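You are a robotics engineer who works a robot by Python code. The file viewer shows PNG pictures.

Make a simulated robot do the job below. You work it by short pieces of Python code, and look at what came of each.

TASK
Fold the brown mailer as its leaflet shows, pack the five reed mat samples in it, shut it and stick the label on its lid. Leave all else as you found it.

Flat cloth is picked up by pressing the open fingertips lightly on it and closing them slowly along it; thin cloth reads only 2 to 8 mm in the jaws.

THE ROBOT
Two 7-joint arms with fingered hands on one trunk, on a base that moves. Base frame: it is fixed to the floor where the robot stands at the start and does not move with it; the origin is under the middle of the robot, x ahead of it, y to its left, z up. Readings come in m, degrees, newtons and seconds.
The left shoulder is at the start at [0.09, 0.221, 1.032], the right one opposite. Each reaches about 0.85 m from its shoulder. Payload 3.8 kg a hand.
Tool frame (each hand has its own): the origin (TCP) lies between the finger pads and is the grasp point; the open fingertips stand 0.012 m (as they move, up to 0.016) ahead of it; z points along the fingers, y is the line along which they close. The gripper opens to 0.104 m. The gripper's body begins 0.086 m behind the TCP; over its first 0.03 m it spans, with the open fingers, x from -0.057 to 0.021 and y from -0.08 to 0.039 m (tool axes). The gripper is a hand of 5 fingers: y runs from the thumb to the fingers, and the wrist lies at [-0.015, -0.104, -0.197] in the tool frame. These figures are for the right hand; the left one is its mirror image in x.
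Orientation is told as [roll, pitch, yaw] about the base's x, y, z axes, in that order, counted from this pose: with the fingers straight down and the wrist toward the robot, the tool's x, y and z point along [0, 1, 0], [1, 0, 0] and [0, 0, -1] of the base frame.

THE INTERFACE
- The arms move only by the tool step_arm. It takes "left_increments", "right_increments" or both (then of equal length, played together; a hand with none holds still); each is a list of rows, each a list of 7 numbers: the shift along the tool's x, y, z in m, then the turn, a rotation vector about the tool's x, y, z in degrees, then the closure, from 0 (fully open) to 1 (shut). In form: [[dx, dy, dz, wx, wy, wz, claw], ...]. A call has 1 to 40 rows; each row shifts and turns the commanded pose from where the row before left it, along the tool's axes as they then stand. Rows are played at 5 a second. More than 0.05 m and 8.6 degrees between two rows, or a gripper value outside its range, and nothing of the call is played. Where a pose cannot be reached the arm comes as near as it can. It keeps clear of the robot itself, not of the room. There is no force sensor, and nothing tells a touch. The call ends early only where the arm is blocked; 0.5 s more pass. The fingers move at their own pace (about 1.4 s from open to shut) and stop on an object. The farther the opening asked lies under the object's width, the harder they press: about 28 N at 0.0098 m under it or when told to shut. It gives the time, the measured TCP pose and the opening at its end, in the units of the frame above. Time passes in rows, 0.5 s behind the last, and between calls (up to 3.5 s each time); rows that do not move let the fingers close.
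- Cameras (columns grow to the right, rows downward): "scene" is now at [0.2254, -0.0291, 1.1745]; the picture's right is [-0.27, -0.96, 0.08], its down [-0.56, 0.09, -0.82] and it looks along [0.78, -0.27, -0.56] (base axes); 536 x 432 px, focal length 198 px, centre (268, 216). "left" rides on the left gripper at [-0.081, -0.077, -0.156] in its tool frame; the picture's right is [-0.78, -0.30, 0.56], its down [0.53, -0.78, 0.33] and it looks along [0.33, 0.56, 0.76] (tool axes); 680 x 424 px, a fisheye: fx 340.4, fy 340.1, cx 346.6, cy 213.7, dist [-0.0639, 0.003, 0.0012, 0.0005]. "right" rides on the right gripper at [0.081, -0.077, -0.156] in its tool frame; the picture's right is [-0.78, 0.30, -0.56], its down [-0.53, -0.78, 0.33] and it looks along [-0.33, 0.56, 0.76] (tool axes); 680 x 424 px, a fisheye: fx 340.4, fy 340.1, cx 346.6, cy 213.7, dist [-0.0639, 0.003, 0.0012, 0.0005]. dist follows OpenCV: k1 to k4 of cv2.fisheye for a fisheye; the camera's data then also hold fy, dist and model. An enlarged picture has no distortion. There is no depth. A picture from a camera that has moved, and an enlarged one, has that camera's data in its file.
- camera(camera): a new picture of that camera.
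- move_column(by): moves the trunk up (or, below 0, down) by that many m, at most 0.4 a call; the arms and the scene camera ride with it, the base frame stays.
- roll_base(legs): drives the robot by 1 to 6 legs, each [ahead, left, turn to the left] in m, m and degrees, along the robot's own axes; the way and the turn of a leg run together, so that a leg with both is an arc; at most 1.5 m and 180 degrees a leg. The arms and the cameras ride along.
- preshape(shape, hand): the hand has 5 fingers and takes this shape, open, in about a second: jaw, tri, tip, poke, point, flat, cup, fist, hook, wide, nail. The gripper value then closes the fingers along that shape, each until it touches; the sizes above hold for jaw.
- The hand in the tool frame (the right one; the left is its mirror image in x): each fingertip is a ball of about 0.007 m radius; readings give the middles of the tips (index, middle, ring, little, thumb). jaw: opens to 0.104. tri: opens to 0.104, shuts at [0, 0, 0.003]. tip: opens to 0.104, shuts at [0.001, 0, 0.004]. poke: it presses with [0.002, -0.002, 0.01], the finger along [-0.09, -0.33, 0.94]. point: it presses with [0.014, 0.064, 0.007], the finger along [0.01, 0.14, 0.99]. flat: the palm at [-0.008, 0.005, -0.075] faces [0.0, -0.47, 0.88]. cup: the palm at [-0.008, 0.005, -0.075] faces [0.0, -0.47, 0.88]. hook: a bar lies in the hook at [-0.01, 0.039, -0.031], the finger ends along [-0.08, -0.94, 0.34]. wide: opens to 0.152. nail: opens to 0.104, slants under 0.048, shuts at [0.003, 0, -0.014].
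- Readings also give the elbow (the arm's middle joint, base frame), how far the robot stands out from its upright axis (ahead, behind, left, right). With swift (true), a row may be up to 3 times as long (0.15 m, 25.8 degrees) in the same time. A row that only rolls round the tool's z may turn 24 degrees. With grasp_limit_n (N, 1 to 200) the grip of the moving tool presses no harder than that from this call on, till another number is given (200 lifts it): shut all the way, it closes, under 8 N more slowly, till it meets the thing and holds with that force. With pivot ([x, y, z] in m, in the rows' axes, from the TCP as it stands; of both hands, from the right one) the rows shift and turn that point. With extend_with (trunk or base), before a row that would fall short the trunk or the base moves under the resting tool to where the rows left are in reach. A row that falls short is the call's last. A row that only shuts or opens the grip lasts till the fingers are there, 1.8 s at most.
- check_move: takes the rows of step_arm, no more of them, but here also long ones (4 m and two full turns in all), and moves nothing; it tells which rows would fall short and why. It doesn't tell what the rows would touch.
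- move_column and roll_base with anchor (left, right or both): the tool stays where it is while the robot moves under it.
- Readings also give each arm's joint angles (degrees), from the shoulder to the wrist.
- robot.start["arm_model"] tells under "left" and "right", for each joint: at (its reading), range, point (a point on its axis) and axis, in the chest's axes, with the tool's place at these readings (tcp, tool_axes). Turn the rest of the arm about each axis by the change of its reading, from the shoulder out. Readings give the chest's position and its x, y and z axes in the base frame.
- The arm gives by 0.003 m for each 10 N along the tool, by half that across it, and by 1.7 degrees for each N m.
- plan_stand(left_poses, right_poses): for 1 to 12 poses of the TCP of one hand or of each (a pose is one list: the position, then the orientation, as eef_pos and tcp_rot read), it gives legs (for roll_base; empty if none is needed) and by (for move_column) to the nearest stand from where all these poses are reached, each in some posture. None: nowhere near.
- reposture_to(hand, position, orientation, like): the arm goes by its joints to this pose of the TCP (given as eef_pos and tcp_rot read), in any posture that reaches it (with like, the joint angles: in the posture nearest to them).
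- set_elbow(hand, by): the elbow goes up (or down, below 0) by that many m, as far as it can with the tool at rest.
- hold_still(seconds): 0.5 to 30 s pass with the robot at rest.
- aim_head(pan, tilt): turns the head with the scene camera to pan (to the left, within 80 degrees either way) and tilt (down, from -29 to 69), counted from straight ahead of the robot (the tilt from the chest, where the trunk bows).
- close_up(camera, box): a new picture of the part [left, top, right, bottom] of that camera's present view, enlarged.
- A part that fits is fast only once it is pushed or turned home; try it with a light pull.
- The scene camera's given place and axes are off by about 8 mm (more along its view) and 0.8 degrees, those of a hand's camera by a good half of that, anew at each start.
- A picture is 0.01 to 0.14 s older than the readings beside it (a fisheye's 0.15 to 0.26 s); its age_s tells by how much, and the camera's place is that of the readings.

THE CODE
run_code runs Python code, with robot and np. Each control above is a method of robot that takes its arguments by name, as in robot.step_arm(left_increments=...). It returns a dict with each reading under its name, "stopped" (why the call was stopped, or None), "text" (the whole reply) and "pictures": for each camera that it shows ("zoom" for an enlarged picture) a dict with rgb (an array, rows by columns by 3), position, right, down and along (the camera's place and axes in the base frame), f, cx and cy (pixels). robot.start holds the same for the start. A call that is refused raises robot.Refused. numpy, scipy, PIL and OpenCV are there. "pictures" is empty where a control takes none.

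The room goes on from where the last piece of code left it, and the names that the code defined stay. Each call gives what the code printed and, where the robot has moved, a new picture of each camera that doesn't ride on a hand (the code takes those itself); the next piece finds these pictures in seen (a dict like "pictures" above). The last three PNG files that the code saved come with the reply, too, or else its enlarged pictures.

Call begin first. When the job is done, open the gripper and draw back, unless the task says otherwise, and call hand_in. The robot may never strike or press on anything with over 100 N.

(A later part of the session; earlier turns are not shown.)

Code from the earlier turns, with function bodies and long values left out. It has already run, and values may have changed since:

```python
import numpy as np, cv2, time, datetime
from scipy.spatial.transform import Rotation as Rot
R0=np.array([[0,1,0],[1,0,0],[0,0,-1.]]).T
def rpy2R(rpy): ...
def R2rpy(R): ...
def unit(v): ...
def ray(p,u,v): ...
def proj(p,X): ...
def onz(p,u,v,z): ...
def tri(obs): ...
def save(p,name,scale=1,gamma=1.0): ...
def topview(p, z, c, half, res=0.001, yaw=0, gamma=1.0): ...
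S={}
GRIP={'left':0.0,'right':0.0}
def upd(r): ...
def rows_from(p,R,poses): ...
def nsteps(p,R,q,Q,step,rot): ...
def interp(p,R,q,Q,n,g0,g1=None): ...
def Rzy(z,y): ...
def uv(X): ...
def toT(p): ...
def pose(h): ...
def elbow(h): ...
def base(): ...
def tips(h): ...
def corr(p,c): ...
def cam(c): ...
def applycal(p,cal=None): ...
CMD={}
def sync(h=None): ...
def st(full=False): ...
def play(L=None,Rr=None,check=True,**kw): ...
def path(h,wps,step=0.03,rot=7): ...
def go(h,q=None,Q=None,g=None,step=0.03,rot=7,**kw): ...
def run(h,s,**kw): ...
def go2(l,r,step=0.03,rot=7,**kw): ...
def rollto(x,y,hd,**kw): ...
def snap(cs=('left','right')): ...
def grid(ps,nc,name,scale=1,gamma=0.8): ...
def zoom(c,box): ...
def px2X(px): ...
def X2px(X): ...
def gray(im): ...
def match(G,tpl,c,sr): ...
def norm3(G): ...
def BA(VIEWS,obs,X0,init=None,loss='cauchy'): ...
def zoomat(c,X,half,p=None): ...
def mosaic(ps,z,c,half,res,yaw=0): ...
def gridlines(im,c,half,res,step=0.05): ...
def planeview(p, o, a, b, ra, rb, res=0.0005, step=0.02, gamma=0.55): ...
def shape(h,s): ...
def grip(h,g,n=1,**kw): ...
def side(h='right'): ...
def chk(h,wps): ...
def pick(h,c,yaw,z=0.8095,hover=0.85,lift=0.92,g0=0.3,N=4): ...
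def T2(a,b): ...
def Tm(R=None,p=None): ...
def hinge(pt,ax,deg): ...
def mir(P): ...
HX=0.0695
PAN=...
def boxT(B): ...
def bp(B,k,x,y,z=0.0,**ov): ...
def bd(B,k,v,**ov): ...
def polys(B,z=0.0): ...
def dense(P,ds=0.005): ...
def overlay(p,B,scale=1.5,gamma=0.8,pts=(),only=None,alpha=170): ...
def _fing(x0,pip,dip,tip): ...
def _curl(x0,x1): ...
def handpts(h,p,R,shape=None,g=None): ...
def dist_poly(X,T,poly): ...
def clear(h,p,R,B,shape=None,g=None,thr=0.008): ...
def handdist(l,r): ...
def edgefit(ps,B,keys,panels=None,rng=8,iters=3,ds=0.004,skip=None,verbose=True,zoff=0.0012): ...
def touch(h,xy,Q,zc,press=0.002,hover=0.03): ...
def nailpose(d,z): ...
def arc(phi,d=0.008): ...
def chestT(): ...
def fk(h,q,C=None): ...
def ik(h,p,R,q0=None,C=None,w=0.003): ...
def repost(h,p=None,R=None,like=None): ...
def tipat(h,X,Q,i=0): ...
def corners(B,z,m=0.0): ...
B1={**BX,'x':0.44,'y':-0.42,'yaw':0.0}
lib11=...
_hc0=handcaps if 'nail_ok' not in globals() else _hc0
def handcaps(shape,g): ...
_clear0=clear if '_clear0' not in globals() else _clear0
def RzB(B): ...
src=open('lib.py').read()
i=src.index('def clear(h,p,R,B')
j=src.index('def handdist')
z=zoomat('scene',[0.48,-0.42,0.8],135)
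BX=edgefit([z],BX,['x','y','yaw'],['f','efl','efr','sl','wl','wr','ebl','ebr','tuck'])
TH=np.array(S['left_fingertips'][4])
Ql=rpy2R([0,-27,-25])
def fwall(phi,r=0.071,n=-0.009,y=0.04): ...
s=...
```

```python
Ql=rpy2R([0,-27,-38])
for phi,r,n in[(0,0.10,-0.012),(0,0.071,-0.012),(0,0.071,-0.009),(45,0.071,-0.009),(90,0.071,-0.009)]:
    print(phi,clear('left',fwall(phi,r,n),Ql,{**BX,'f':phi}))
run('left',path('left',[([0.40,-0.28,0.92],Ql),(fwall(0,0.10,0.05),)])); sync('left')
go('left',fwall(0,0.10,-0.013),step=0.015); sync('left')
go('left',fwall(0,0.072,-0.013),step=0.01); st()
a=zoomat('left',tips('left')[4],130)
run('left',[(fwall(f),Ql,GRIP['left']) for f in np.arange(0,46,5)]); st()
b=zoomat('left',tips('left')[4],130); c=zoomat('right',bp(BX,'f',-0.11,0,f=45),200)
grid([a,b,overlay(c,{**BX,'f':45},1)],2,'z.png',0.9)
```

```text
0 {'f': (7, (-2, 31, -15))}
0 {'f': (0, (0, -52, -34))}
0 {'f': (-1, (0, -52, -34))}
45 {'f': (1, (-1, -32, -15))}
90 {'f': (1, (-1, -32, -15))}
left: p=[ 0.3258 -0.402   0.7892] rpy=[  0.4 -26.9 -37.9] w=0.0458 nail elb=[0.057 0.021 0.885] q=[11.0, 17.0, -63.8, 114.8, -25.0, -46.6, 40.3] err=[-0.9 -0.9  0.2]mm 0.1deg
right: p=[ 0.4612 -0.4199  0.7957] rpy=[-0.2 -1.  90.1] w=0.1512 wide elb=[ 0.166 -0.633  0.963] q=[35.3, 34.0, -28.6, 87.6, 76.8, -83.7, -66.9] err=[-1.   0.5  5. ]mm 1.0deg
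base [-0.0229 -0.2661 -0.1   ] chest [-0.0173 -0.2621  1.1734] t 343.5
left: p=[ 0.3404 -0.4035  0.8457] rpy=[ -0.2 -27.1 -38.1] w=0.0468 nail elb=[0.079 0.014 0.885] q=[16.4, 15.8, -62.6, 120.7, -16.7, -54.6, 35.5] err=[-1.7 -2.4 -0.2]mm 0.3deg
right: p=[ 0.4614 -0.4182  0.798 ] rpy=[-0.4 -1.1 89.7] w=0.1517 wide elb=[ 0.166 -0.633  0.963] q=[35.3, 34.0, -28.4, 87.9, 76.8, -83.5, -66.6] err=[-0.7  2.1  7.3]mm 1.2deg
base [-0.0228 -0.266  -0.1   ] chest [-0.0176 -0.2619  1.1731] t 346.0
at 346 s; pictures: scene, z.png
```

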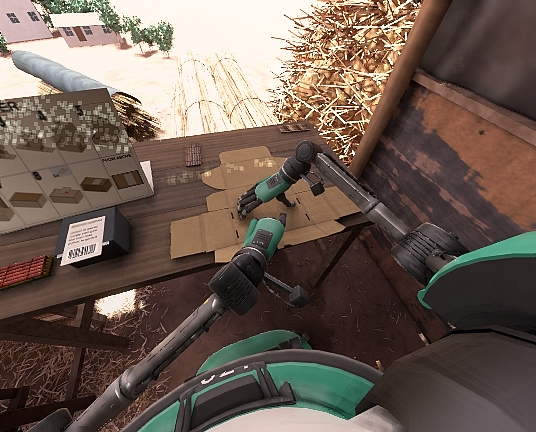

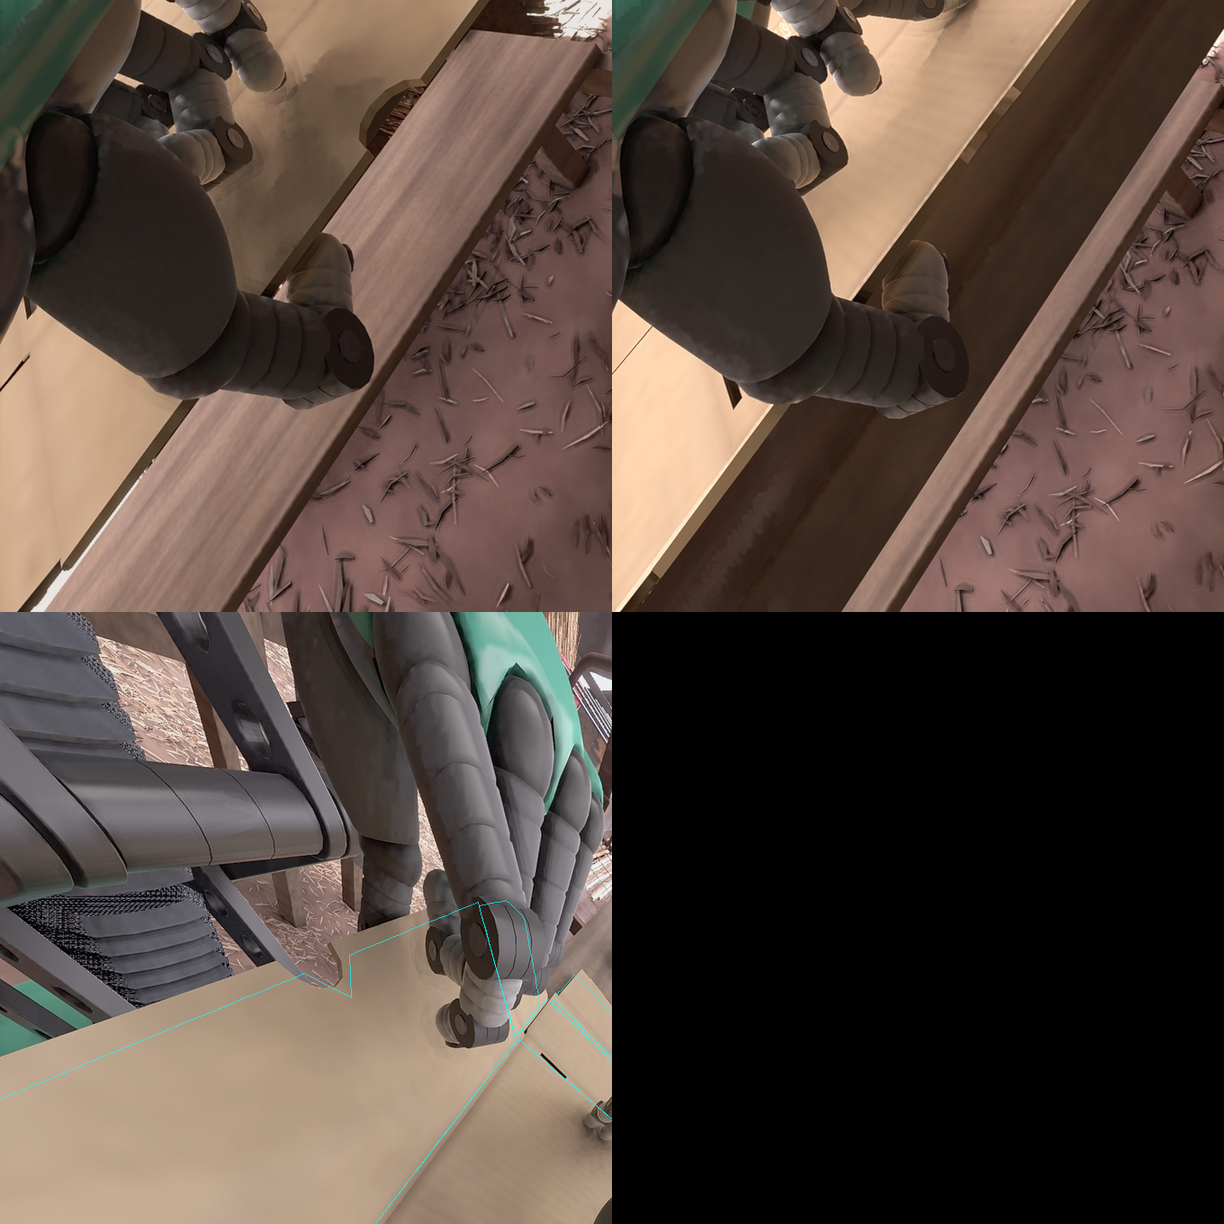

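```python
z=zoomat('scene',[0.46,-0.42,0.82],120)
B2=edgefit([z],{**BX,'f':47},['x','y','yaw','z','pitch','f'],['f','efr','sl','il','sr','ebl','wl'])
run('left',[(fwall(f),Ql,GRIP['left']) for f in np.arange(50,86,5)]); st()
z1=zoomat('scene',[0.46,-0.42,0.82],120)
B2=edgefit([z1],{**BX,'f':87},['x','y','yaw','z','pitch','f'],['f','efr','efl','sl','il','sr','ebl','wl'])
run('left',[(fwall(f),Ql,GRIP['left']) for f in np.arange(80,44,-5)]); 
c=zoomat('left',tips('left')[4],150)
z2=zoomat('scene',[0.46,-0.42,0.82],120)
grid([overlay(z1,B2,1.3),overlay(z2,B2,1.3),c],2,'z.png',1,1)
```

```text
fit {'x': 0.4472, 'y': -0.419, 'yaw': 0.0, 'z': 0.7995, 'pitch': 1.3, 'f': 41.9} inl 0.74 375
left: p=[ 0.3829 -0.4028  0.8732] rpy=[ -0.3 -27.  -38.2] w=0.0459 nail elb=[0.119 0.006 0.894] q=[23.5, 14.2, -59.3, 118.5, -7.9, -56.7, 32.6] err=[-0.6 -1.8  1.2]mm 0.4deg
right: p=[ 0.4624 -0.4197  0.7972] rpy=[-0.4 -1.1 89.8] w=0.1517 wide elb=[ 0.166 -0.633  0.963] q=[35.3, 34.0, -28.4, 87.7, 76.8, -83.5, -66.8] err=[0.2 0.7 6.5]mm 1.2deg
base [-0.0228 -0.266  -0.1   ] chest [-0.0172 -0.2619  1.1736] t 347.9
fit {'x': 0.4425, 'y': -0.4186, 'yaw': -0.4, 'z': 0.8012, 'pitch': 0.5, 'f': 84.4} inl 0.76 365
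at 350 s; pictures: scene, z.png
```

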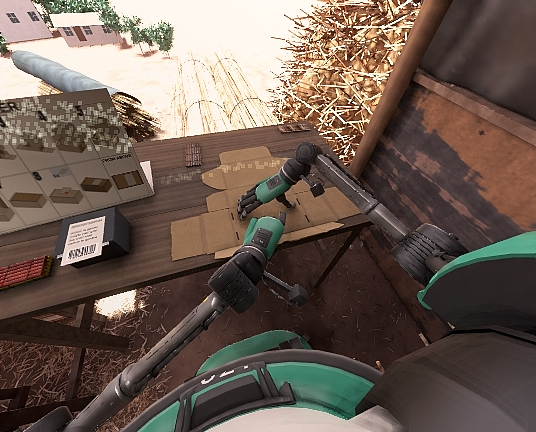

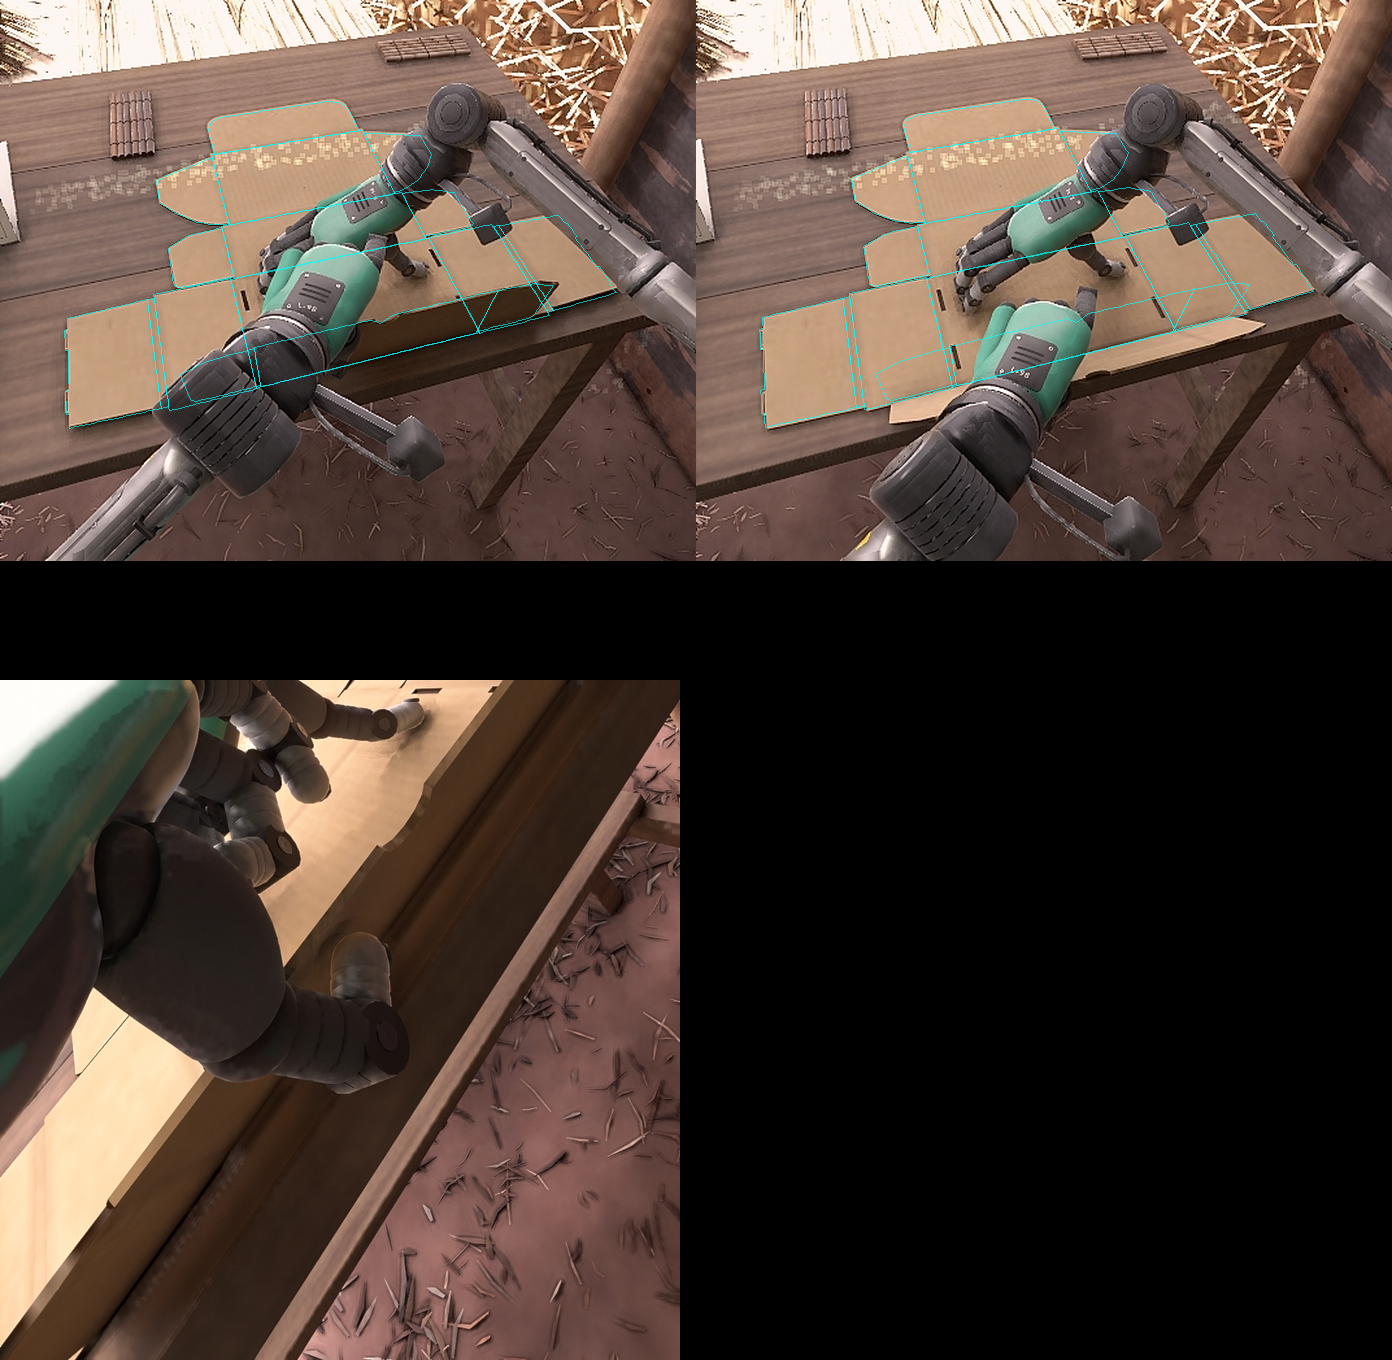

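```python
B2=edgefit([z2],{**BX,'x':0.4425,'f':50},['x','y','yaw','f'],['f','efr','efl','sl','il','sr','ebl','wl'])
run('left',[(fwall(f,r),Ql,GRIP['left']) for f,r in[(40,0.073),(35,0.076),(30,0.08),(25,0.086),(22,0.095)]])
go('left',CMD['left'][0]+[-0.015,0.0,0.0]); go('left',CMD['left'][0]+[0,0,0.07]); go('left',[0.36,-0.18,0.93])
res=[]
for t in(0.5,10,30):
    upd(robot.hold_still(seconds=t))
    z2=zoomat('scene',[0.46,-0.42,0.82],120)
    best=[]
    B2=edgefit([z2],{**B2,'f':B2['f']},['x','y','yaw','f'],['f','efr','efl','sl','il','sr','ebl','wl'],rng=12)
save(overlay(z2,B2,2),'z.png')
```

```text
fit {'x': 0.442, 'y': -0.42, 'yaw': 0.0, 'f': 47.0} inl 0.85 498
CHECK: left hand would fall short: row 4, 5, 6, 7, 8 (row 4: joint 4 at its end (1 is at the shoulder); short by 0.004 m and 0.0 degrees; the last pose is in reach with the trunk moved by 0.05 m; with extend_with the robot looks for a place from which the rows are in reach)
left fingertips at the last pose, as now bent (base frame): [[0.423, 0.047, 0.956], [0.378, 0.061, 0.969], [0.373, 0.077, 0.975], [0.37, 0.089, 0.981], [0.368, 0.051, 0.929]]
Traceback (most recent call last):
  File "code53", line 4, in <module>
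    go('left',CMD['left'][0]+[-0.015,0.0,0.0]); go('left',CMD['left'][0]+[0,0,0.07]); go('left',[0.36,-0.18,0.93])
                                                                                      ~~^^^^^^^^^^^^^^^^^^^^^^^^^^
RuntimeError: not reachable
at 353 s; pictures: scene
```

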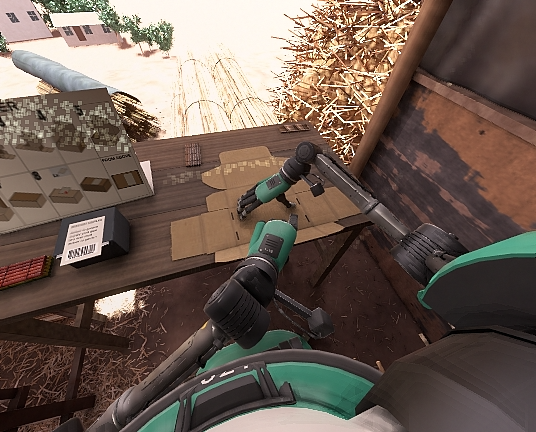

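```python
go('left',[0.37,-0.33,0.93]); go('left',[0.45,-0.16,0.93])
for t in(0.5,10,30):
    upd(robot.hold_still(seconds=t))
    z2=zoomat('scene',[0.46,-0.42,0.82],120)
    B2=edgefit([z2],B2,['x','y','yaw','f'],['f','efr','efl','sl','il','sr','ebl','wl'],rng=12)
save(overlay(z2,B2,2),'z.png')
```

```text
fit {'x': 0.4417, 'y': -0.4202, 'yaw': 0.0, 'f': 39.2} inl 0.86 502
fit {'x': 0.4417, 'y': -0.4201, 'yaw': 0.0, 'f': 39.2} inl 0.87 501
fit {'x': 0.4416, 'y': -0.4201, 'yaw': 0.1, 'f': 39.3} inl 0.87 501
at 397 s; pictures: scene, z.png
```

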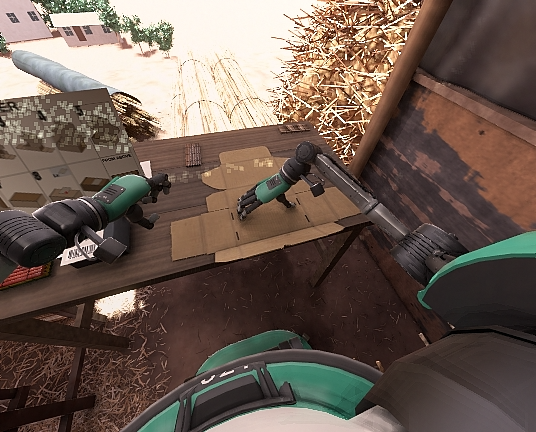

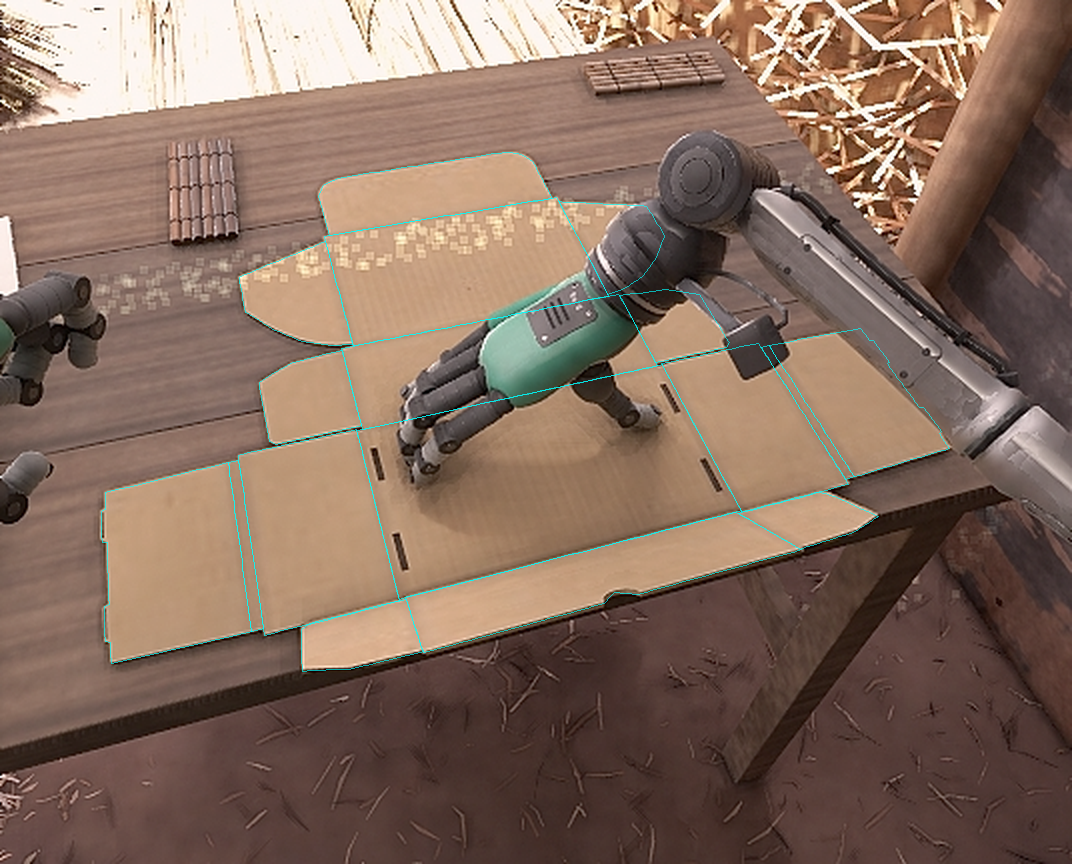

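```python
BX=B2
shape('left','point'); TL=np.array([-0.014,0.0635,0.0])
Ql=rpy2R([0,-25,-35])
def fw(phi,r=0.068,n=-0.009,y=0.05): return bp(BX,'f',-HX-r,y,n,f=phi)-Ql@TL
for phi,r,n in[(39,0.085,-0.02),(39,0.072,-0.012),(60,0.068,-0.009),(90,0.068,-0.009),(120,0.068,-0.009),(135,0.068,-0.009)]:
    print(phi,clear('left',fw(phi,r,n),Ql,{**BX,'f':phi}),round(handdist((fw(phi,r,n),Ql),pose('right')),3),clear('right',*pose('right'),{**BX,'f':phi}))
s=path('left',[([0.36,-0.30,0.93],Ql),(fw(39,0.085,-0.02)+[0,0,0.06],),(fw(39,0.085,-0.02),),(fw(39,0.072,-0.012),)])
print(robot.check_move(left_increments=rows_from(*CMD['left'],s))['text'])
```

```text
39 {} 0.142 {'base': (-7, (0, -85, -10)), 'table': (-5, (0, -85, -10))}
39 {'f': (-5, (-14, 65, -14)), 'efl': (-7, (46, 30, -32))} 0.127 {'base': (-7, (0, -85, -10)), 'table': (-5, (0, -85, -10))}
60 {'f': (-3, (-14, 65, -14)), 'efl': (-7, (46, 30, -32))} 0.104 {'base': (-7, (0, -85, -10)), 'table': (-5, (0, -85, -10))}
90 {'f': (0, (-14, 64, 0)), 'efl': (1, (46, 30, -32))} 0.071 {'base': (-7, (0, -85, -10)), 'table': (-5, (0, -85, -10))}
120 {'f': (1, (-14, 64, 0)), 'efl': (8, (46, 30, -32))} 0.037 {'base': (-7, (0, -85, -10)), 'table': (-5, (0, -85, -10))}
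135 {'f': (1, (-14, 64, 0))} 0.021 {'base': (-7, (0, -85, -10)), 'table': (-5, (0, -85, -10))}
left hand would fall short: row 11 (row 11: the arm would meet the robot's body; short by 0.009 m and 0.0 degrees; another posture of the arm reaches the last pose; with extend_with the robot looks for a place from which the rows are in reach)
left fingertips at the last pose, as now bent (base frame): [[0.467, -0.138, 0.842], [0.378, -0.112, 0.855], [0.374, -0.097, 0.86], [0.372, -0.085, 0.862], [0.425, -0.141, 0.85]]
at 398 s; pictures: scene
```

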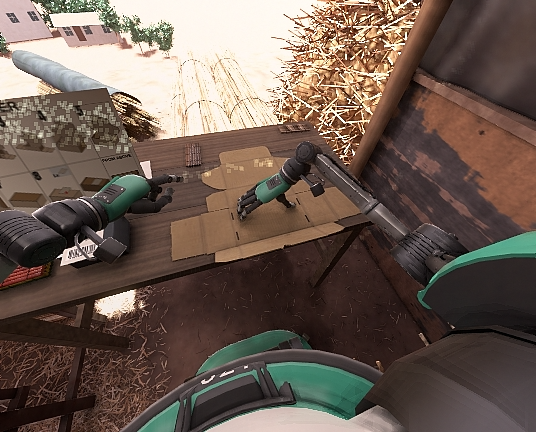

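```python
go('left',[0.48,-0.20,0.95])
c0=CMD['right']
rollto(-0.075,-0.225,0,anchor='right'); st()
go('right',c0[0],c0[1],step=0.003); st()
z2=zoomat('scene',[0.46,-0.42,0.82],110)
BX=edgefit([z2],BX,['x','y','yaw','f'],['f','efr','efl','sl','il','sr','ebl','wl'])
Ql=rpy2R([0,-32,-18])
for phi,r,n in[(39,0.085,-0.02),(39,0.072,-0.012),(60,0.068,-0.009),(90,0.068,-0.009),(135,0.068,-0.009)]:
    print(phi,clear('left',fw(phi,r,n),Ql,{**BX,'f':phi}),round(handdist((fw(phi,r,n),Ql),pose('right')),3))
s=path('left',[([0.36,-0.30,0.93],Ql),(fw(39,0.085,-0.02)+[0,0,0.06],),(fw(39,0.085,-0.02),),(fw(39,0.072,-0.012),)])
print(robot.check_move(left_increments=rows_from(*CMD['left'],s))['text'])
```

```text
left: p=[ 0.4305 -0.1607  0.9515] rpy=[ -0.3 -27.1 -38.1] w=0.0 point elb=[0.081 0.195 0.977] q=[31.2, 44.3, -34.2, 124.5, 39.2, -48.3, 15.9] err=[0. 0. 0.]mm 0.0deg
right: p=[ 0.4615 -0.419   0.7949] rpy=[-0.1 -1.1 89.8] w=0.1517 wide elb=[ 0.147 -0.578  0.982] q=[44.9, 30.8, -28.6, 69.7, 77.8, -86.4, -76.9] err=[0. 0. 0.]mm 0.0deg
base [-0.0749 -0.2199  0.3   ] chest [-0.071  -0.2213  1.1733] t 401.3
left: p=[ 0.4303 -0.1607  0.9518] rpy=[ -0.3 -27.1 -38.1] w=0.0 point elb=[0.081 0.195 0.977] q=[31.2, 44.3, -34.2, 124.5, 39.2, -48.4, 15.9] err=[-0.2  0.   0.3]mm 0.0deg
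right: p=[ 0.4616 -0.4185  0.7951] rpy=[-0.3 -1.3 90. ] w=0.1511 wide elb=[ 0.15  -0.578  0.984] q=[45.1, 30.6, -28.6, 69.2, 77.9, -86.4, -77.4] err=[-0.5  1.9  4.4]mm 1.3deg
base [-0.075 -0.22   0.3  ] chest [-0.0713 -0.221   1.1733] t 402.1
fit {'x': 0.4413, 'y': -0.4199, 'yaw': 0.0, 'f': 39.3} inl 0.9 492
39 {} 0.143
39 {'f': (-3, (-14, 65, -14))} 0.128
60 {'f': (-1, (-14, 65, -14))} 0.105
90 {'f': (0, (-14, 64, 0))} 0.072
135 {'f': (1, (-14, 64, 0))} 0.022
every row is in reach
left fingertips at the last pose, as now bent (base frame): [[0.459, -0.137, 0.835], [0.367, -0.138, 0.847], [0.358, -0.125, 0.851], [0.352, -0.114, 0.854], [0.421, -0.152, 0.842]]
at 402 s; pictures: scene, 577_zoom.png
```

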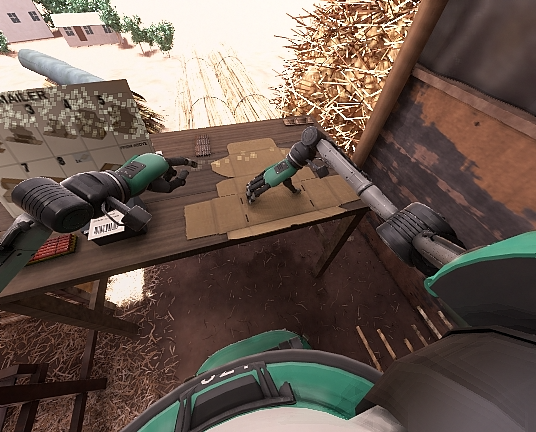

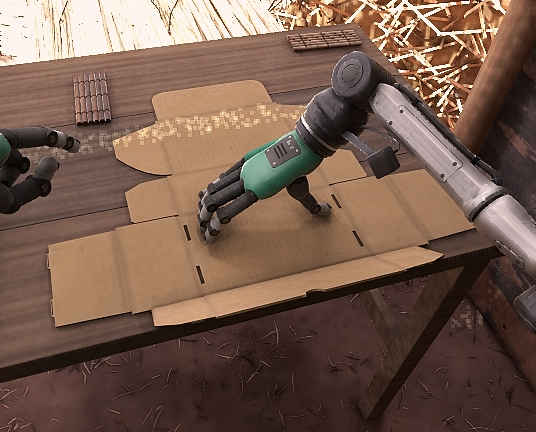

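```python
run('left',s[:-1]); sync('left')
run('left',[(fw(39,0.076,-0.014),Ql,0)]+[(fw(f,0.069),Ql,0) for f in np.arange(36,131,6.25)]); st()
z1=zoomat('scene',[0.46,-0.42,0.82],110)
B2=edgefit([z1],{**BX,'f':130},['x','y','yaw','f'],['f','efr','efl','sl','il','sr','ebl','wl'])
run('left',[(fw(f,0.069),Ql,0) for f in np.arange(125,54,-7)]); go('left',CMD['left'][0]+[-0.02,0,0.0]); go('left',CMD['left'][0]+[0,0.02,0.06]);go('left',[0.38,-0.18,0.93])
z2=zoomat('scene',[0.46,-0.42,0.82],110)
lib12=r'''
def edgescore(ps,B,panels):
    from scipy.ndimage import map_coordinates
    s=0
    for p in ps:
        if '_E' not in p:
            G=cv2.GaussianBlur(np.asarray(p['rgb']).astype(np.float32),(0,0),1.2)
            p['_E']=(np.gradient(G,axis=1),np.gradient(G,axis=0))
        gx,gy=p['_E']; PP=polys(B)
        for k in panels:
            D=dense(PP[k],0.003); u=proj(p,D); d=np.roll(u,-1,0)-np.roll(u,1,0); d/=np.linalg.norm(d,axis=1,keepdims=True)+1e-9
            v=np.stack([map_coordinates(gx[...,c],[u[:,1],u[:,0]],order=1)*-d[:,1]+map_coordinates(gy[...,c],[u[:,1],u[:,0]],order=1)*d[:,0] for c in range(3)],1)
            s+=np.minimum(np.linalg.norm(v,axis=1),14).sum()
    return s
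def scan(ps,B,key,lo,hi,panels,also=()):
    a=np.arange(lo,hi+0.1,1.0); sc=np.array([edgescore(ps,{**B,key:v,**{k:v for k in also}},panels) for v in a])
    i=sc.argmax(); print('scan',key,a[i],round(sc[i]/np.median(sc),2)); return {**B,key:float(a[i]),**{k:float(a[i]) for k in also}}
'''
open('lib.py','a').write(lib12); exec(lib12)
B3=scan([z2],B2,'f',40,120,['f','efl','efr'])
B3=edgefit([z2],B3,['x','y','yaw','f'],['f','efr','efl','sl','il','sr','ebl','wl'])
grid([overlay(z1,B2,1.4),overlay(z2,B3,1.4)],2,'z.png',1,1)
```

```text
left: p=[ 0.3601 -0.3405  0.8285] rpy=[  0.2 -32.2 -18.4] w=0.0 point elb=[0.032 0.022 0.885] q=[17.1, 9.6, -61.4, 108.7, -38.8, -57.7, 55.4] err=[-1.9 -0.5  1.8]mm 0.4deg
right: p=[ 0.4634 -0.4176  0.7947] rpy=[-0.2 -1.1 89.8] w=0.1512 wide elb=[ 0.154 -0.579  0.983] q=[45.3, 30.5, -28.7, 69.1, 77.6, -86.4, -77.2] err=[1.3 2.7 4. ]mm 1.2deg
base [-0.0749 -0.22    0.3   ] chest [-0.0715 -0.2212  1.1731] t 409.1
fit {'x': 0.4432, 'y': -0.4195, 'yaw': -0.1, 'f': 127.3} inl 0.8 441
scan f 82.0 2.74
fit {'x': 0.4432, 'y': -0.4196, 'yaw': -0.1, 'f': 82.7} inl 0.81 349
at 415 s; pictures: scene, z.png
```

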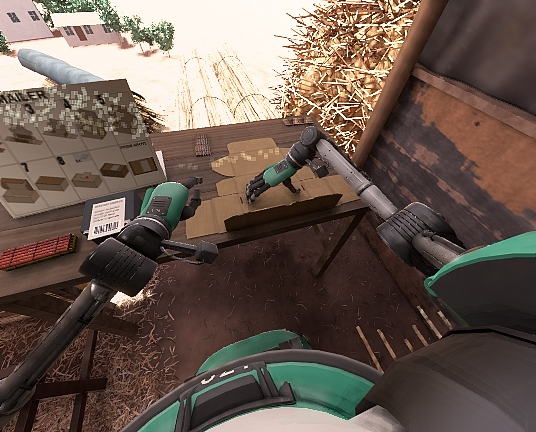

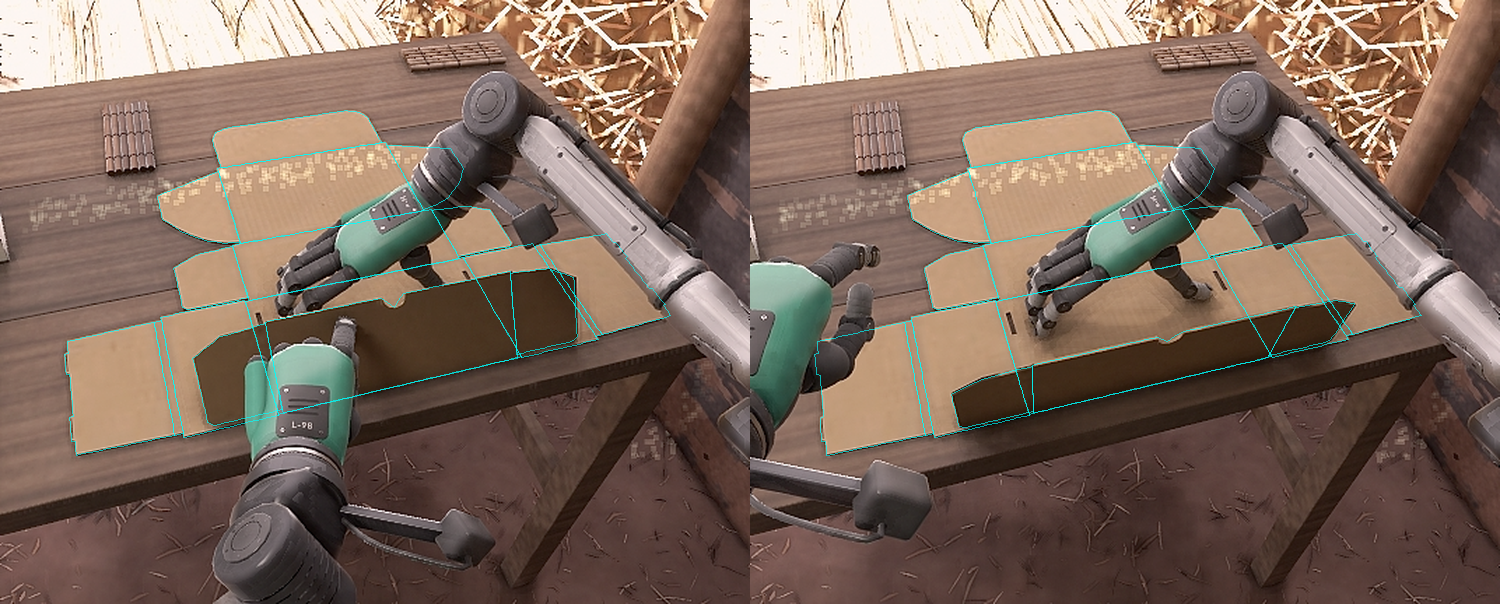

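```python
BX=B3
run('left',path('left',[(fw(70,0.069,-0.015)+[0,0,0.05],Ql),(fw(70,0.069,-0.015),)])); sync('left')
run('left',[(fw(f,0.069),Ql,0) for f in [78,86,94,102,110,117,123,128,132,134.5]]); st()
z1=zoomat('scene',[0.46,-0.42,0.82],110)
B2=edgefit([z1],{**BX,'f':133},['x','y','yaw','f'],['f','efr','efl','sl','il','sr','ebl','wl'])
run('left',[(fw(f,0.069),Ql,0) for f in np.arange(128,70,-7)]); go('left',CMD['left'][0]+[-0.01,0.02,0.06]);go('left',[0.38,-0.18,0.93])
z2=zoomat('scene',[0.46,-0.42,0.82],110)
BX=edgefit([z2],{**B2,'f':88},['x','y','yaw','f'],['f','efr','efl','sl','il','sr','ebl','wl'])
save(overlay(z2,BX,2),'z.png')
```

```text
left: p=[ 0.3668 -0.3387  0.822 ] rpy=[ -0.5 -32.1 -18.1] w=0.0963 point elb=[0.039 0.027 0.887] q=[18.2, 10.1, -61.3, 107.2, -37.9, -56.6, 56.9] err=[-2.   1.  -1.4]mm 0.6deg
right: p=[ 0.4633 -0.4195  0.7948] rpy=[-0.3 -1.1 89.9] w=0.1517 wide elb=[ 0.152 -0.575  0.984] q=[45.3, 30.5, -28.8, 69.0, 77.6, -86.3, -77.3] err=[1.1 0.9 4.1]mm 1.2deg
base [-0.0749 -0.22    0.3   ] chest [-0.0725 -0.2211  1.1735] t 421.0
fit {'x': 0.4434, 'y': -0.4196, 'yaw': -0.1, 'f': 134.4} inl 0.86 428
fit {'x': 0.4431, 'y': -0.4195, 'yaw': -0.1, 'f': 90.8} inl 0.82 360
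at 426 s; pictures: scene, z.png
```

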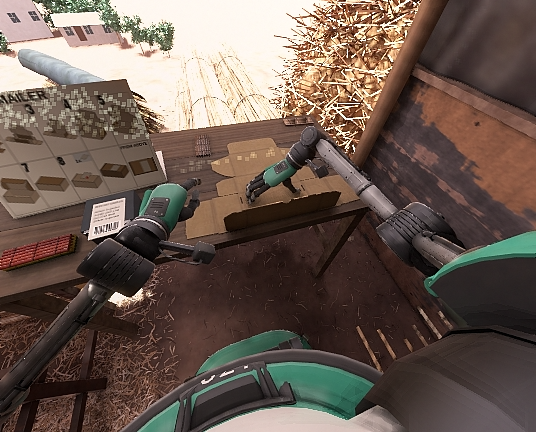

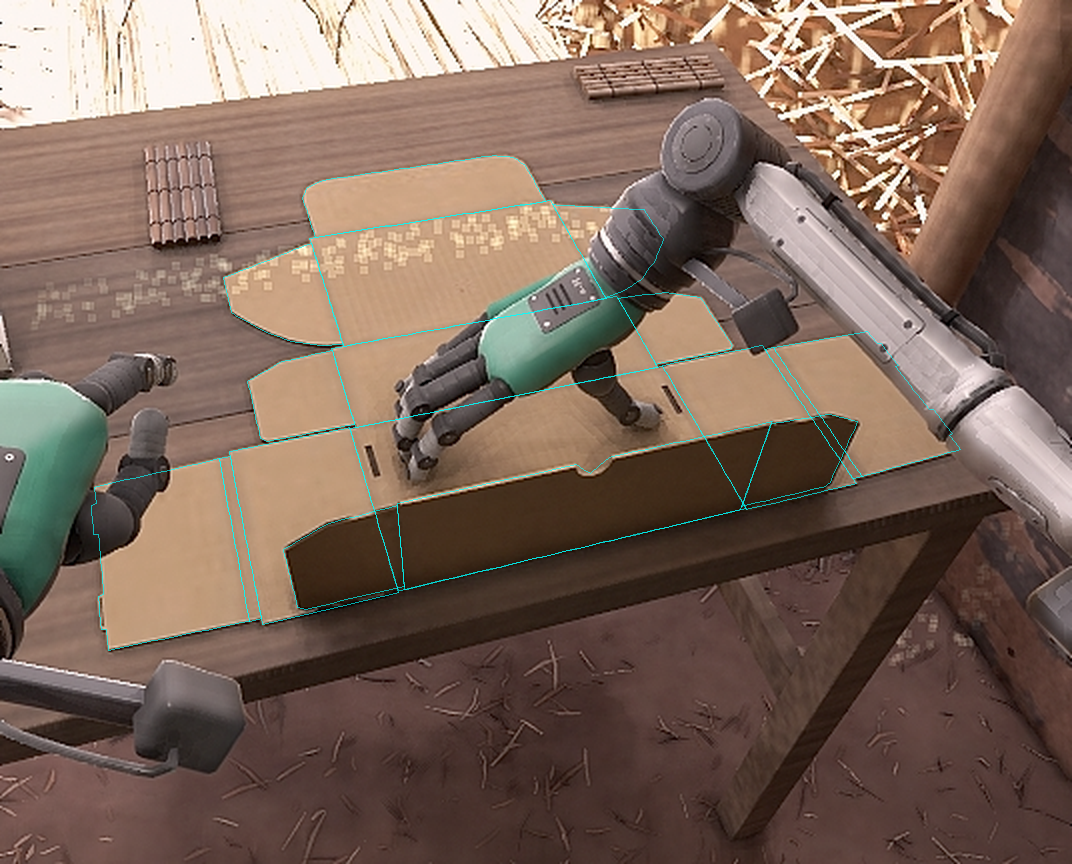

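```python
lib13=r'''
def chestAt(x,y,hd,z):
    s=(1.1728-z)/(1.1728-1.0442); pit=6.8+s*9.6 if s>0 else max(0,6.8+s*6); dx=0.0045+s*0.047 if s>0 else 0.0045+s*0.02
    Rz=Rot.from_euler('z',hd,degrees=True).as_matrix()
    return Tm(Rz@Rot.from_euler('y',pit,degrees=True).as_matrix(),np.array([x,y,z])+Rz@np.array([dx,0,0]))
def rep(h,P,Q,C=None,q0=None):
    q,e1,e2=ik(h,np.array(P,float),Q,q0,C); pts=fk(h,q,C)[1]
    print(h,np.round(P,3),np.round(q).astype(int),'ERR' if e1>0.002 or e2>1 else '',round(e1,3),'elb',np.round(pts[3],2),'wr',np.round(pts[5],2)); return q
def clear(h,p,R,B,shape=None,g=None,thr=0.008):
    X,r,P=handpts(h,p,R,shape,g); T=boxT(B); out={}
    for k in PAN:
        d=dist_poly(X,T[k],PAN[k][3])-r-0.001; i=d.argmin()
        if d[i]<thr: out[k]=(round(d[i]*1000),tuple(int(v) for v in np.round(P[i]*1000)))
    def boxd(lo,hi):
        e=np.maximum(np.maximum(np.array(lo)-X,X-np.array(hi)),0); return np.linalg.norm(e,axis=1)-r
    for k,lo,hi in[('table',(0.348,-0.775,0.70),(0.948,0.405,0.7995)),('disp',(0.42,-0.03,0.8),(0.56,0.11,0.875)),('leaflet',(0.60,-0.085,0.8),(0.8,0.34,1.06)),('rods',(-1,-0.9,0.72),(0.07,-0.49,0.76))]:
        d=boxd(lo,hi); i=d.argmin()
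        if d[i]<thr: out[k]=(round(d[i]*1000),tuple(int(v) for v in np.round(P[i]*1000)))
    return out
TIP={'left':np.array([-0.014,0.0635,0.0]),'right':np.array([0.014,0.0635,0.0])}
def ori(yaw,pitch=0,roll=0):
    # roll about the heading axis, pitch forward positive, then yaw
    return Rot.from_euler('z',yaw,degrees=True).as_matrix()@Rot.from_euler('x',roll,degrees=True).as_matrix()@Rot.from_euler('y',-pitch,degrees=True).as_matrix()@R0
'''
open('lib.py','a').write(lib13); exec(lib13)
C=chestAt(0.07,-0.29,0,1.12)
Qr=ori(95,25)
for phi in[0,45,90,110,135]:
    X=bp(BX,'b',0.14,-0.085,-0.009,b=max(phi,14)); P=X-Qr@TIP['right']
    rep('right',P,Qr,C); print('   ',clear('right',P,Qr,{**BX,'b':max(phi,14)},'point',0))
for yaw,roll in[(0,0),(0,-30),(-0,-45)]:
    Q=ori(yaw,0,roll); rep('left',bp(BX,'f',-0.125,-0.03),Q,C); rep('left',bp(BX,'f',-0.125,-0.03)+[0,0,0.07],Q,C); print(Q[:,2])
rep('left',bp(BX,'base',0.02,0,-0.005),ori(-90),C)
```

```text
right [ 0.602 -0.561  0.783] [ 53  40 -30  53 110 -97 -98]  0.0 elb [ 0.31 -0.69  0.96] wr [ 0.63 -0.74  0.92]
    {'b': (-6, (14, 64, -7)), 'lid': (1, (14, 65, -14)), 'wr': (-10, (-28, 30, -39)), 'ebr': (-10, (19, 16, -33)), 'table': (3, (14, 64, 0))}
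right [ 0.588 -0.561  0.818] [ 51  46 -31  64 116 -95 -92]  0.0 elb [ 0.29 -0.71  0.97] wr [ 0.62 -0.74  0.95]
    {'b': (-9, (14, 65, -14)), 'lid': (-6, (14, 65, -14)), 'wr': (-12, (-18, 6, -90)), 'ebr': (-8, (19, 16, -33))}
right [ 0.54  -0.561  0.845] [ 40  56 -25  81 122 -91 -86]  0.0 elb [ 0.24 -0.75  0.98] wr [ 0.57 -0.74  0.98]
    {'b': (0, (14, 64, 0)), 'lid': (0, (14, 65, -14)), 'wr': (1, (19, 34, -27)), 'ebr': (-1, (19, 16, -33))}
right [ 0.516 -0.561  0.844] [ 31  56 -16  87 120 -91 -85]  0.0 elb [ 0.22 -0.75  0.96] wr [ 0.55 -0.74  0.98]
    {'b': (0, (14, 64, 0)), 'lid': (4, (14, 64, -7)), 'wr': (5, (19, 34, -27)), 'ebr': (2, (19, 16, -33))}
right [ 0.488 -0.561  0.831] [ 21  60 -12  93 122 -88 -86]  0.0 elb [ 0.19 -0.76  0.97] wr [ 0.52 -0.74  0.97]
    {'b': (0, (14, 64, 0)), 'lid': (6, (14, 64, 0)), 'ebr': (5, (19, 16, -33))}
left [ 0.374 -0.449  0.857] [ 102   -9 -100  113   56 -100  122]  0.0 elb [ 0.42 -0.15  1.11] wr [ 0.27 -0.43  1.05]
left [ 0.374 -0.449  0.927] [117  -9 -95 114  70 -97 122]  0.0 elb [ 0.41 -0.14  1.19] wr [ 0.27 -0.43  1.12]
[ 0.  0. -1.]
left [ 0.374 -0.449  0.857] [ 36   8 -74 130  -5 -95  89]  0.0 elb [ 0.27 -0.05  0.85] wr [ 0.27 -0.34  1.02]
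left [ 0.374 -0.449  0.927] [  72    9  -81  133   24 -102  114]  0.0 elb [ 0.39 -0.05  0.98] wr [ 0.27 -0.34  1.09]
[ 0.    -0.5   -0.866]
left [ 0.374 -0.449  0.857] [ 11  11 -61 134 -13 -73  78]  0.0 elb [ 0.15 -0.04  0.82] wr [ 0.27 -0.3   0.99]
left [ 0.374 -0.449  0.927] [ 51  16 -75 139   6 -89 108]  0.0 elb [ 0.32 -0.02  0.9 ] wr [ 0.27 -0.3   1.06]
[ 0.     -0.7071 -0.7071]
left [ 0.463 -0.42   0.796] [ 53  13 -61 101  58 -74 -22]  0.0 elb [ 0.34 -0.03  0.91] wr [ 0.48 -0.32  0.99]
at 426 s; pictures: none, as the robot has not moved
```

```python
go('right',CMD['right'][0]+[0,0,0.13],step=0.02); sync('right')
go('right',[0.46,-0.60,0.97],ori(70,10))
shape('right','flat'); shape('left','jaw')
go('left',[0.38,-0.26,0.97],ori(-15,10))
rollto(0.04,-0.29,0); 
upd(robot.move_column(by=-0.04)); sync(); st()
upd(robot.aim_head(pan=-20,tilt=45))
z2=zoomat('scene',[0.50,-0.42,0.82],140)
BX=edgefit([z2],BX,['x','y','yaw','f'],['f','efr','efl','sl','il','sr','ebr','wr'])
Ql=ori(0,0,-25); P=bp(BX,'f',-0.128,-0.04)
rep('left',P,Ql); print(clear('left',P,Ql,BX,'jaw',0.6),clear('left',P,Ql,BX,'jaw',1.0))
chk('left',[(P+[0,0,0.08],Ql),(P,),(P+[0.03,0,0.15],ori(-20,0,-25))])
```

```text
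left: p=[ 0.487  -0.3269  0.929 ] rpy=[ -0.2  -9.7 -14.6] w=0.0965 jaw elb=[ 0.237 -0.081  0.873] q=[35.1, 1.3, -42.2, 124.5, -4.0, -101.4, 28.6] err=[0. 0. 0.]mm 0.0deg
right: p=[ 0.5695 -0.6685  0.9295] rpy=[ -0.1 -10.   70.5] w=0.0959 flat elb=[ 0.241 -0.717  0.987] q=[48.0, 45.7, -0.8, 73.3, 87.0, -102.1, -66.2] err=[0. 0. 0.]mm 0.0deg
base [ 0.0361 -0.2886  0.4   ] chest [ 0.05   -0.2905  1.1333] t 436.7
fit {'x': 0.4435, 'y': -0.4195, 'yaw': -0.1, 'f': 90.7} inl 0.8 374
left [ 0.375 -0.459  0.86 ] [ 42   6 -72 122   2 -95  87]  0.0 elb [ 0.26 -0.07  0.88] wr [ 0.27 -0.36  1.03]
{} {'f': (-2, (-6, 6, 4))}
every row is in reach
at 439 s; pictures: scene, 624_zoom.png
```

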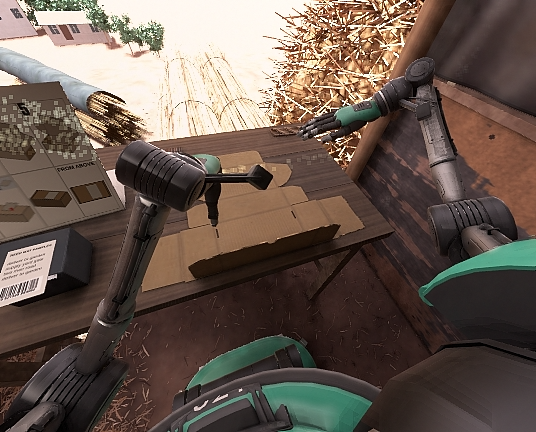

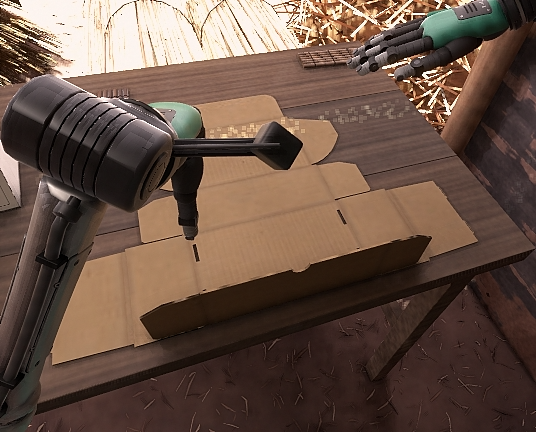

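```python
upd(robot.set_elbow(hand='left',by=0.08)); sync('left')
go('left',P+[0,0,0.08],Ql,0.55); sync('left')
go('left',P,Ql,step=0.015); st()
grip('left',1.0,grasp_limit_n=20); upd(robot.hold_still(seconds=0.5)); print(S['left_grip_width'],S['left_fingertips'])
go('left',P+[0,0,0.012],step=0.004)
Btgt={**BX,'x':0.468,'y':-0.42,'yaw':-20}
P2=bp(Btgt,'f',-0.128,-0.04)+[0,0,0.012]; Ql2=ori(-20,0,-25)
go('left',P2,Ql2,step=0.008,rot=2); st()
z2=zoomat('scene',[0.52,-0.45,0.82],150); save(overlay(z2,Btgt,2),'z.png')
```

```text
left: p=[ 0.3721 -0.4583  0.8603] rpy=[-25.    0.   -0.3] w=0.0464 jaw elb=[ 0.315 -0.045  0.944] q=[59.8, 9.7, -82.6, 121.9, 13.8, -92.9, 103.0] err=[-2.6  1.1  0.3]mm 0.3deg
right: p=[ 0.5709 -0.6701  0.9291] rpy=[  0.  -10.   70.5] w=0.0959 flat elb=[ 0.241 -0.717  0.987] q=[47.9, 45.8, -0.8, 73.3, 87.0, -102.1, -66.2] err=[ 1.3 -1.6 -0.4]mm 0.1deg
base [ 0.0362 -0.2887  0.4   ] chest [ 0.0516 -0.2926  1.132 ] t 445.7
0.0001 [[-0.0042, 0.0026, 0.0041], [0.0111, 0.002, 0.0042], [0.0264, 0.0019, -0.0004], [0.0432, 0.0016, -0.0119], [-0.0002, -0.0104, 0.0032]]
left: p=[ 0.3891 -0.4319  0.871 ] rpy=[-25.1   0.  -20. ] w=0.0001 jaw elb=[0.32  0.014 0.966] q=[63.2, 22.1, -77.0, 124.7, 30.5, -74.4, 82.2] err=[-0.6  2.2 -1. ]mm 0.1deg
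right: p=[ 0.5709 -0.6701  0.9289] rpy=[  0.  -10.   70.5] w=0.0959 flat elb=[ 0.241 -0.717  0.987] q=[47.9, 45.8, -0.8, 73.3, 87.0, -102.2, -66.1] err=[ 1.3 -1.6 -0.6]mm 0.1deg
base [ 0.0362 -0.2887  0.4   ] chest [ 0.0517 -0.2926  1.1317] t 452.3
at 452 s; pictures: scene, z.png
```

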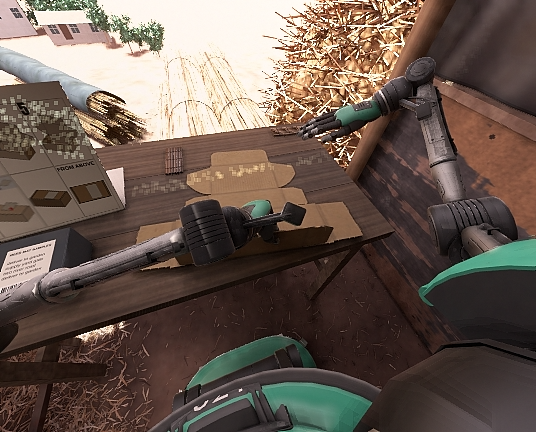

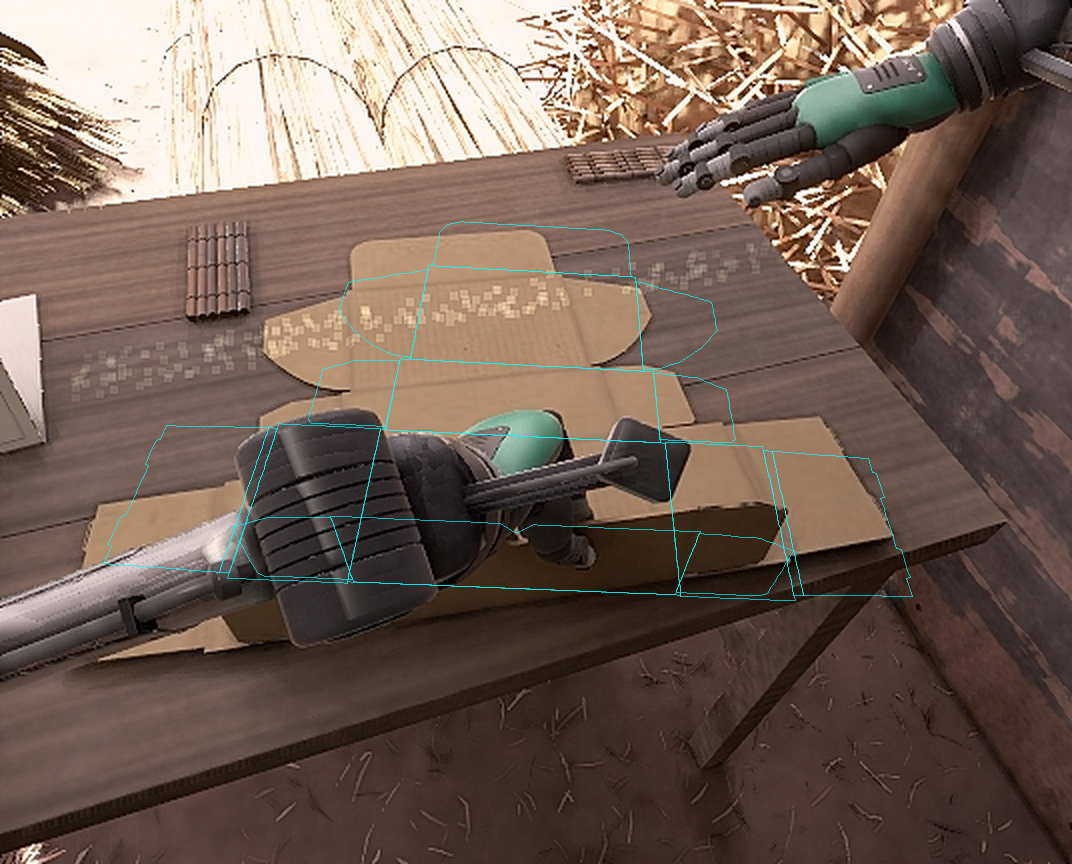

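```python
go('left',P2+[0.01,0.02,0.10],step=0.01); st()
z2=zoomat('scene',[0.52,-0.45,0.85],150); r1=cam('right')
grid([z2,r1],2,'z.png',1.4)
```

```text
left: p=[ 0.3971 -0.412   0.9729] rpy=[-25.1   0.1 -20.1] w=0.0001 jaw elb=[0.345 0.014 1.011] q=[73.1, 21.9, -65.5, 128.2, 46.8, -84.0, 80.8] err=[-2.6  2.1  0.9]mm 0.2deg
right: p=[ 0.5709 -0.6702  0.929 ] rpy=[  0.  -10.   70.5] w=0.0959 flat elb=[ 0.246 -0.72   0.982] q=[48.0, 45.8, -0.7, 73.4, 87.1, -102.2, -66.0] err=[ 1.4 -1.7 -0.5]mm 0.1deg
base [ 0.0362 -0.2887  0.4   ] chest [ 0.0521 -0.2919  1.1324] t 455.0
at 455 s; pictures: scene, z.png
```

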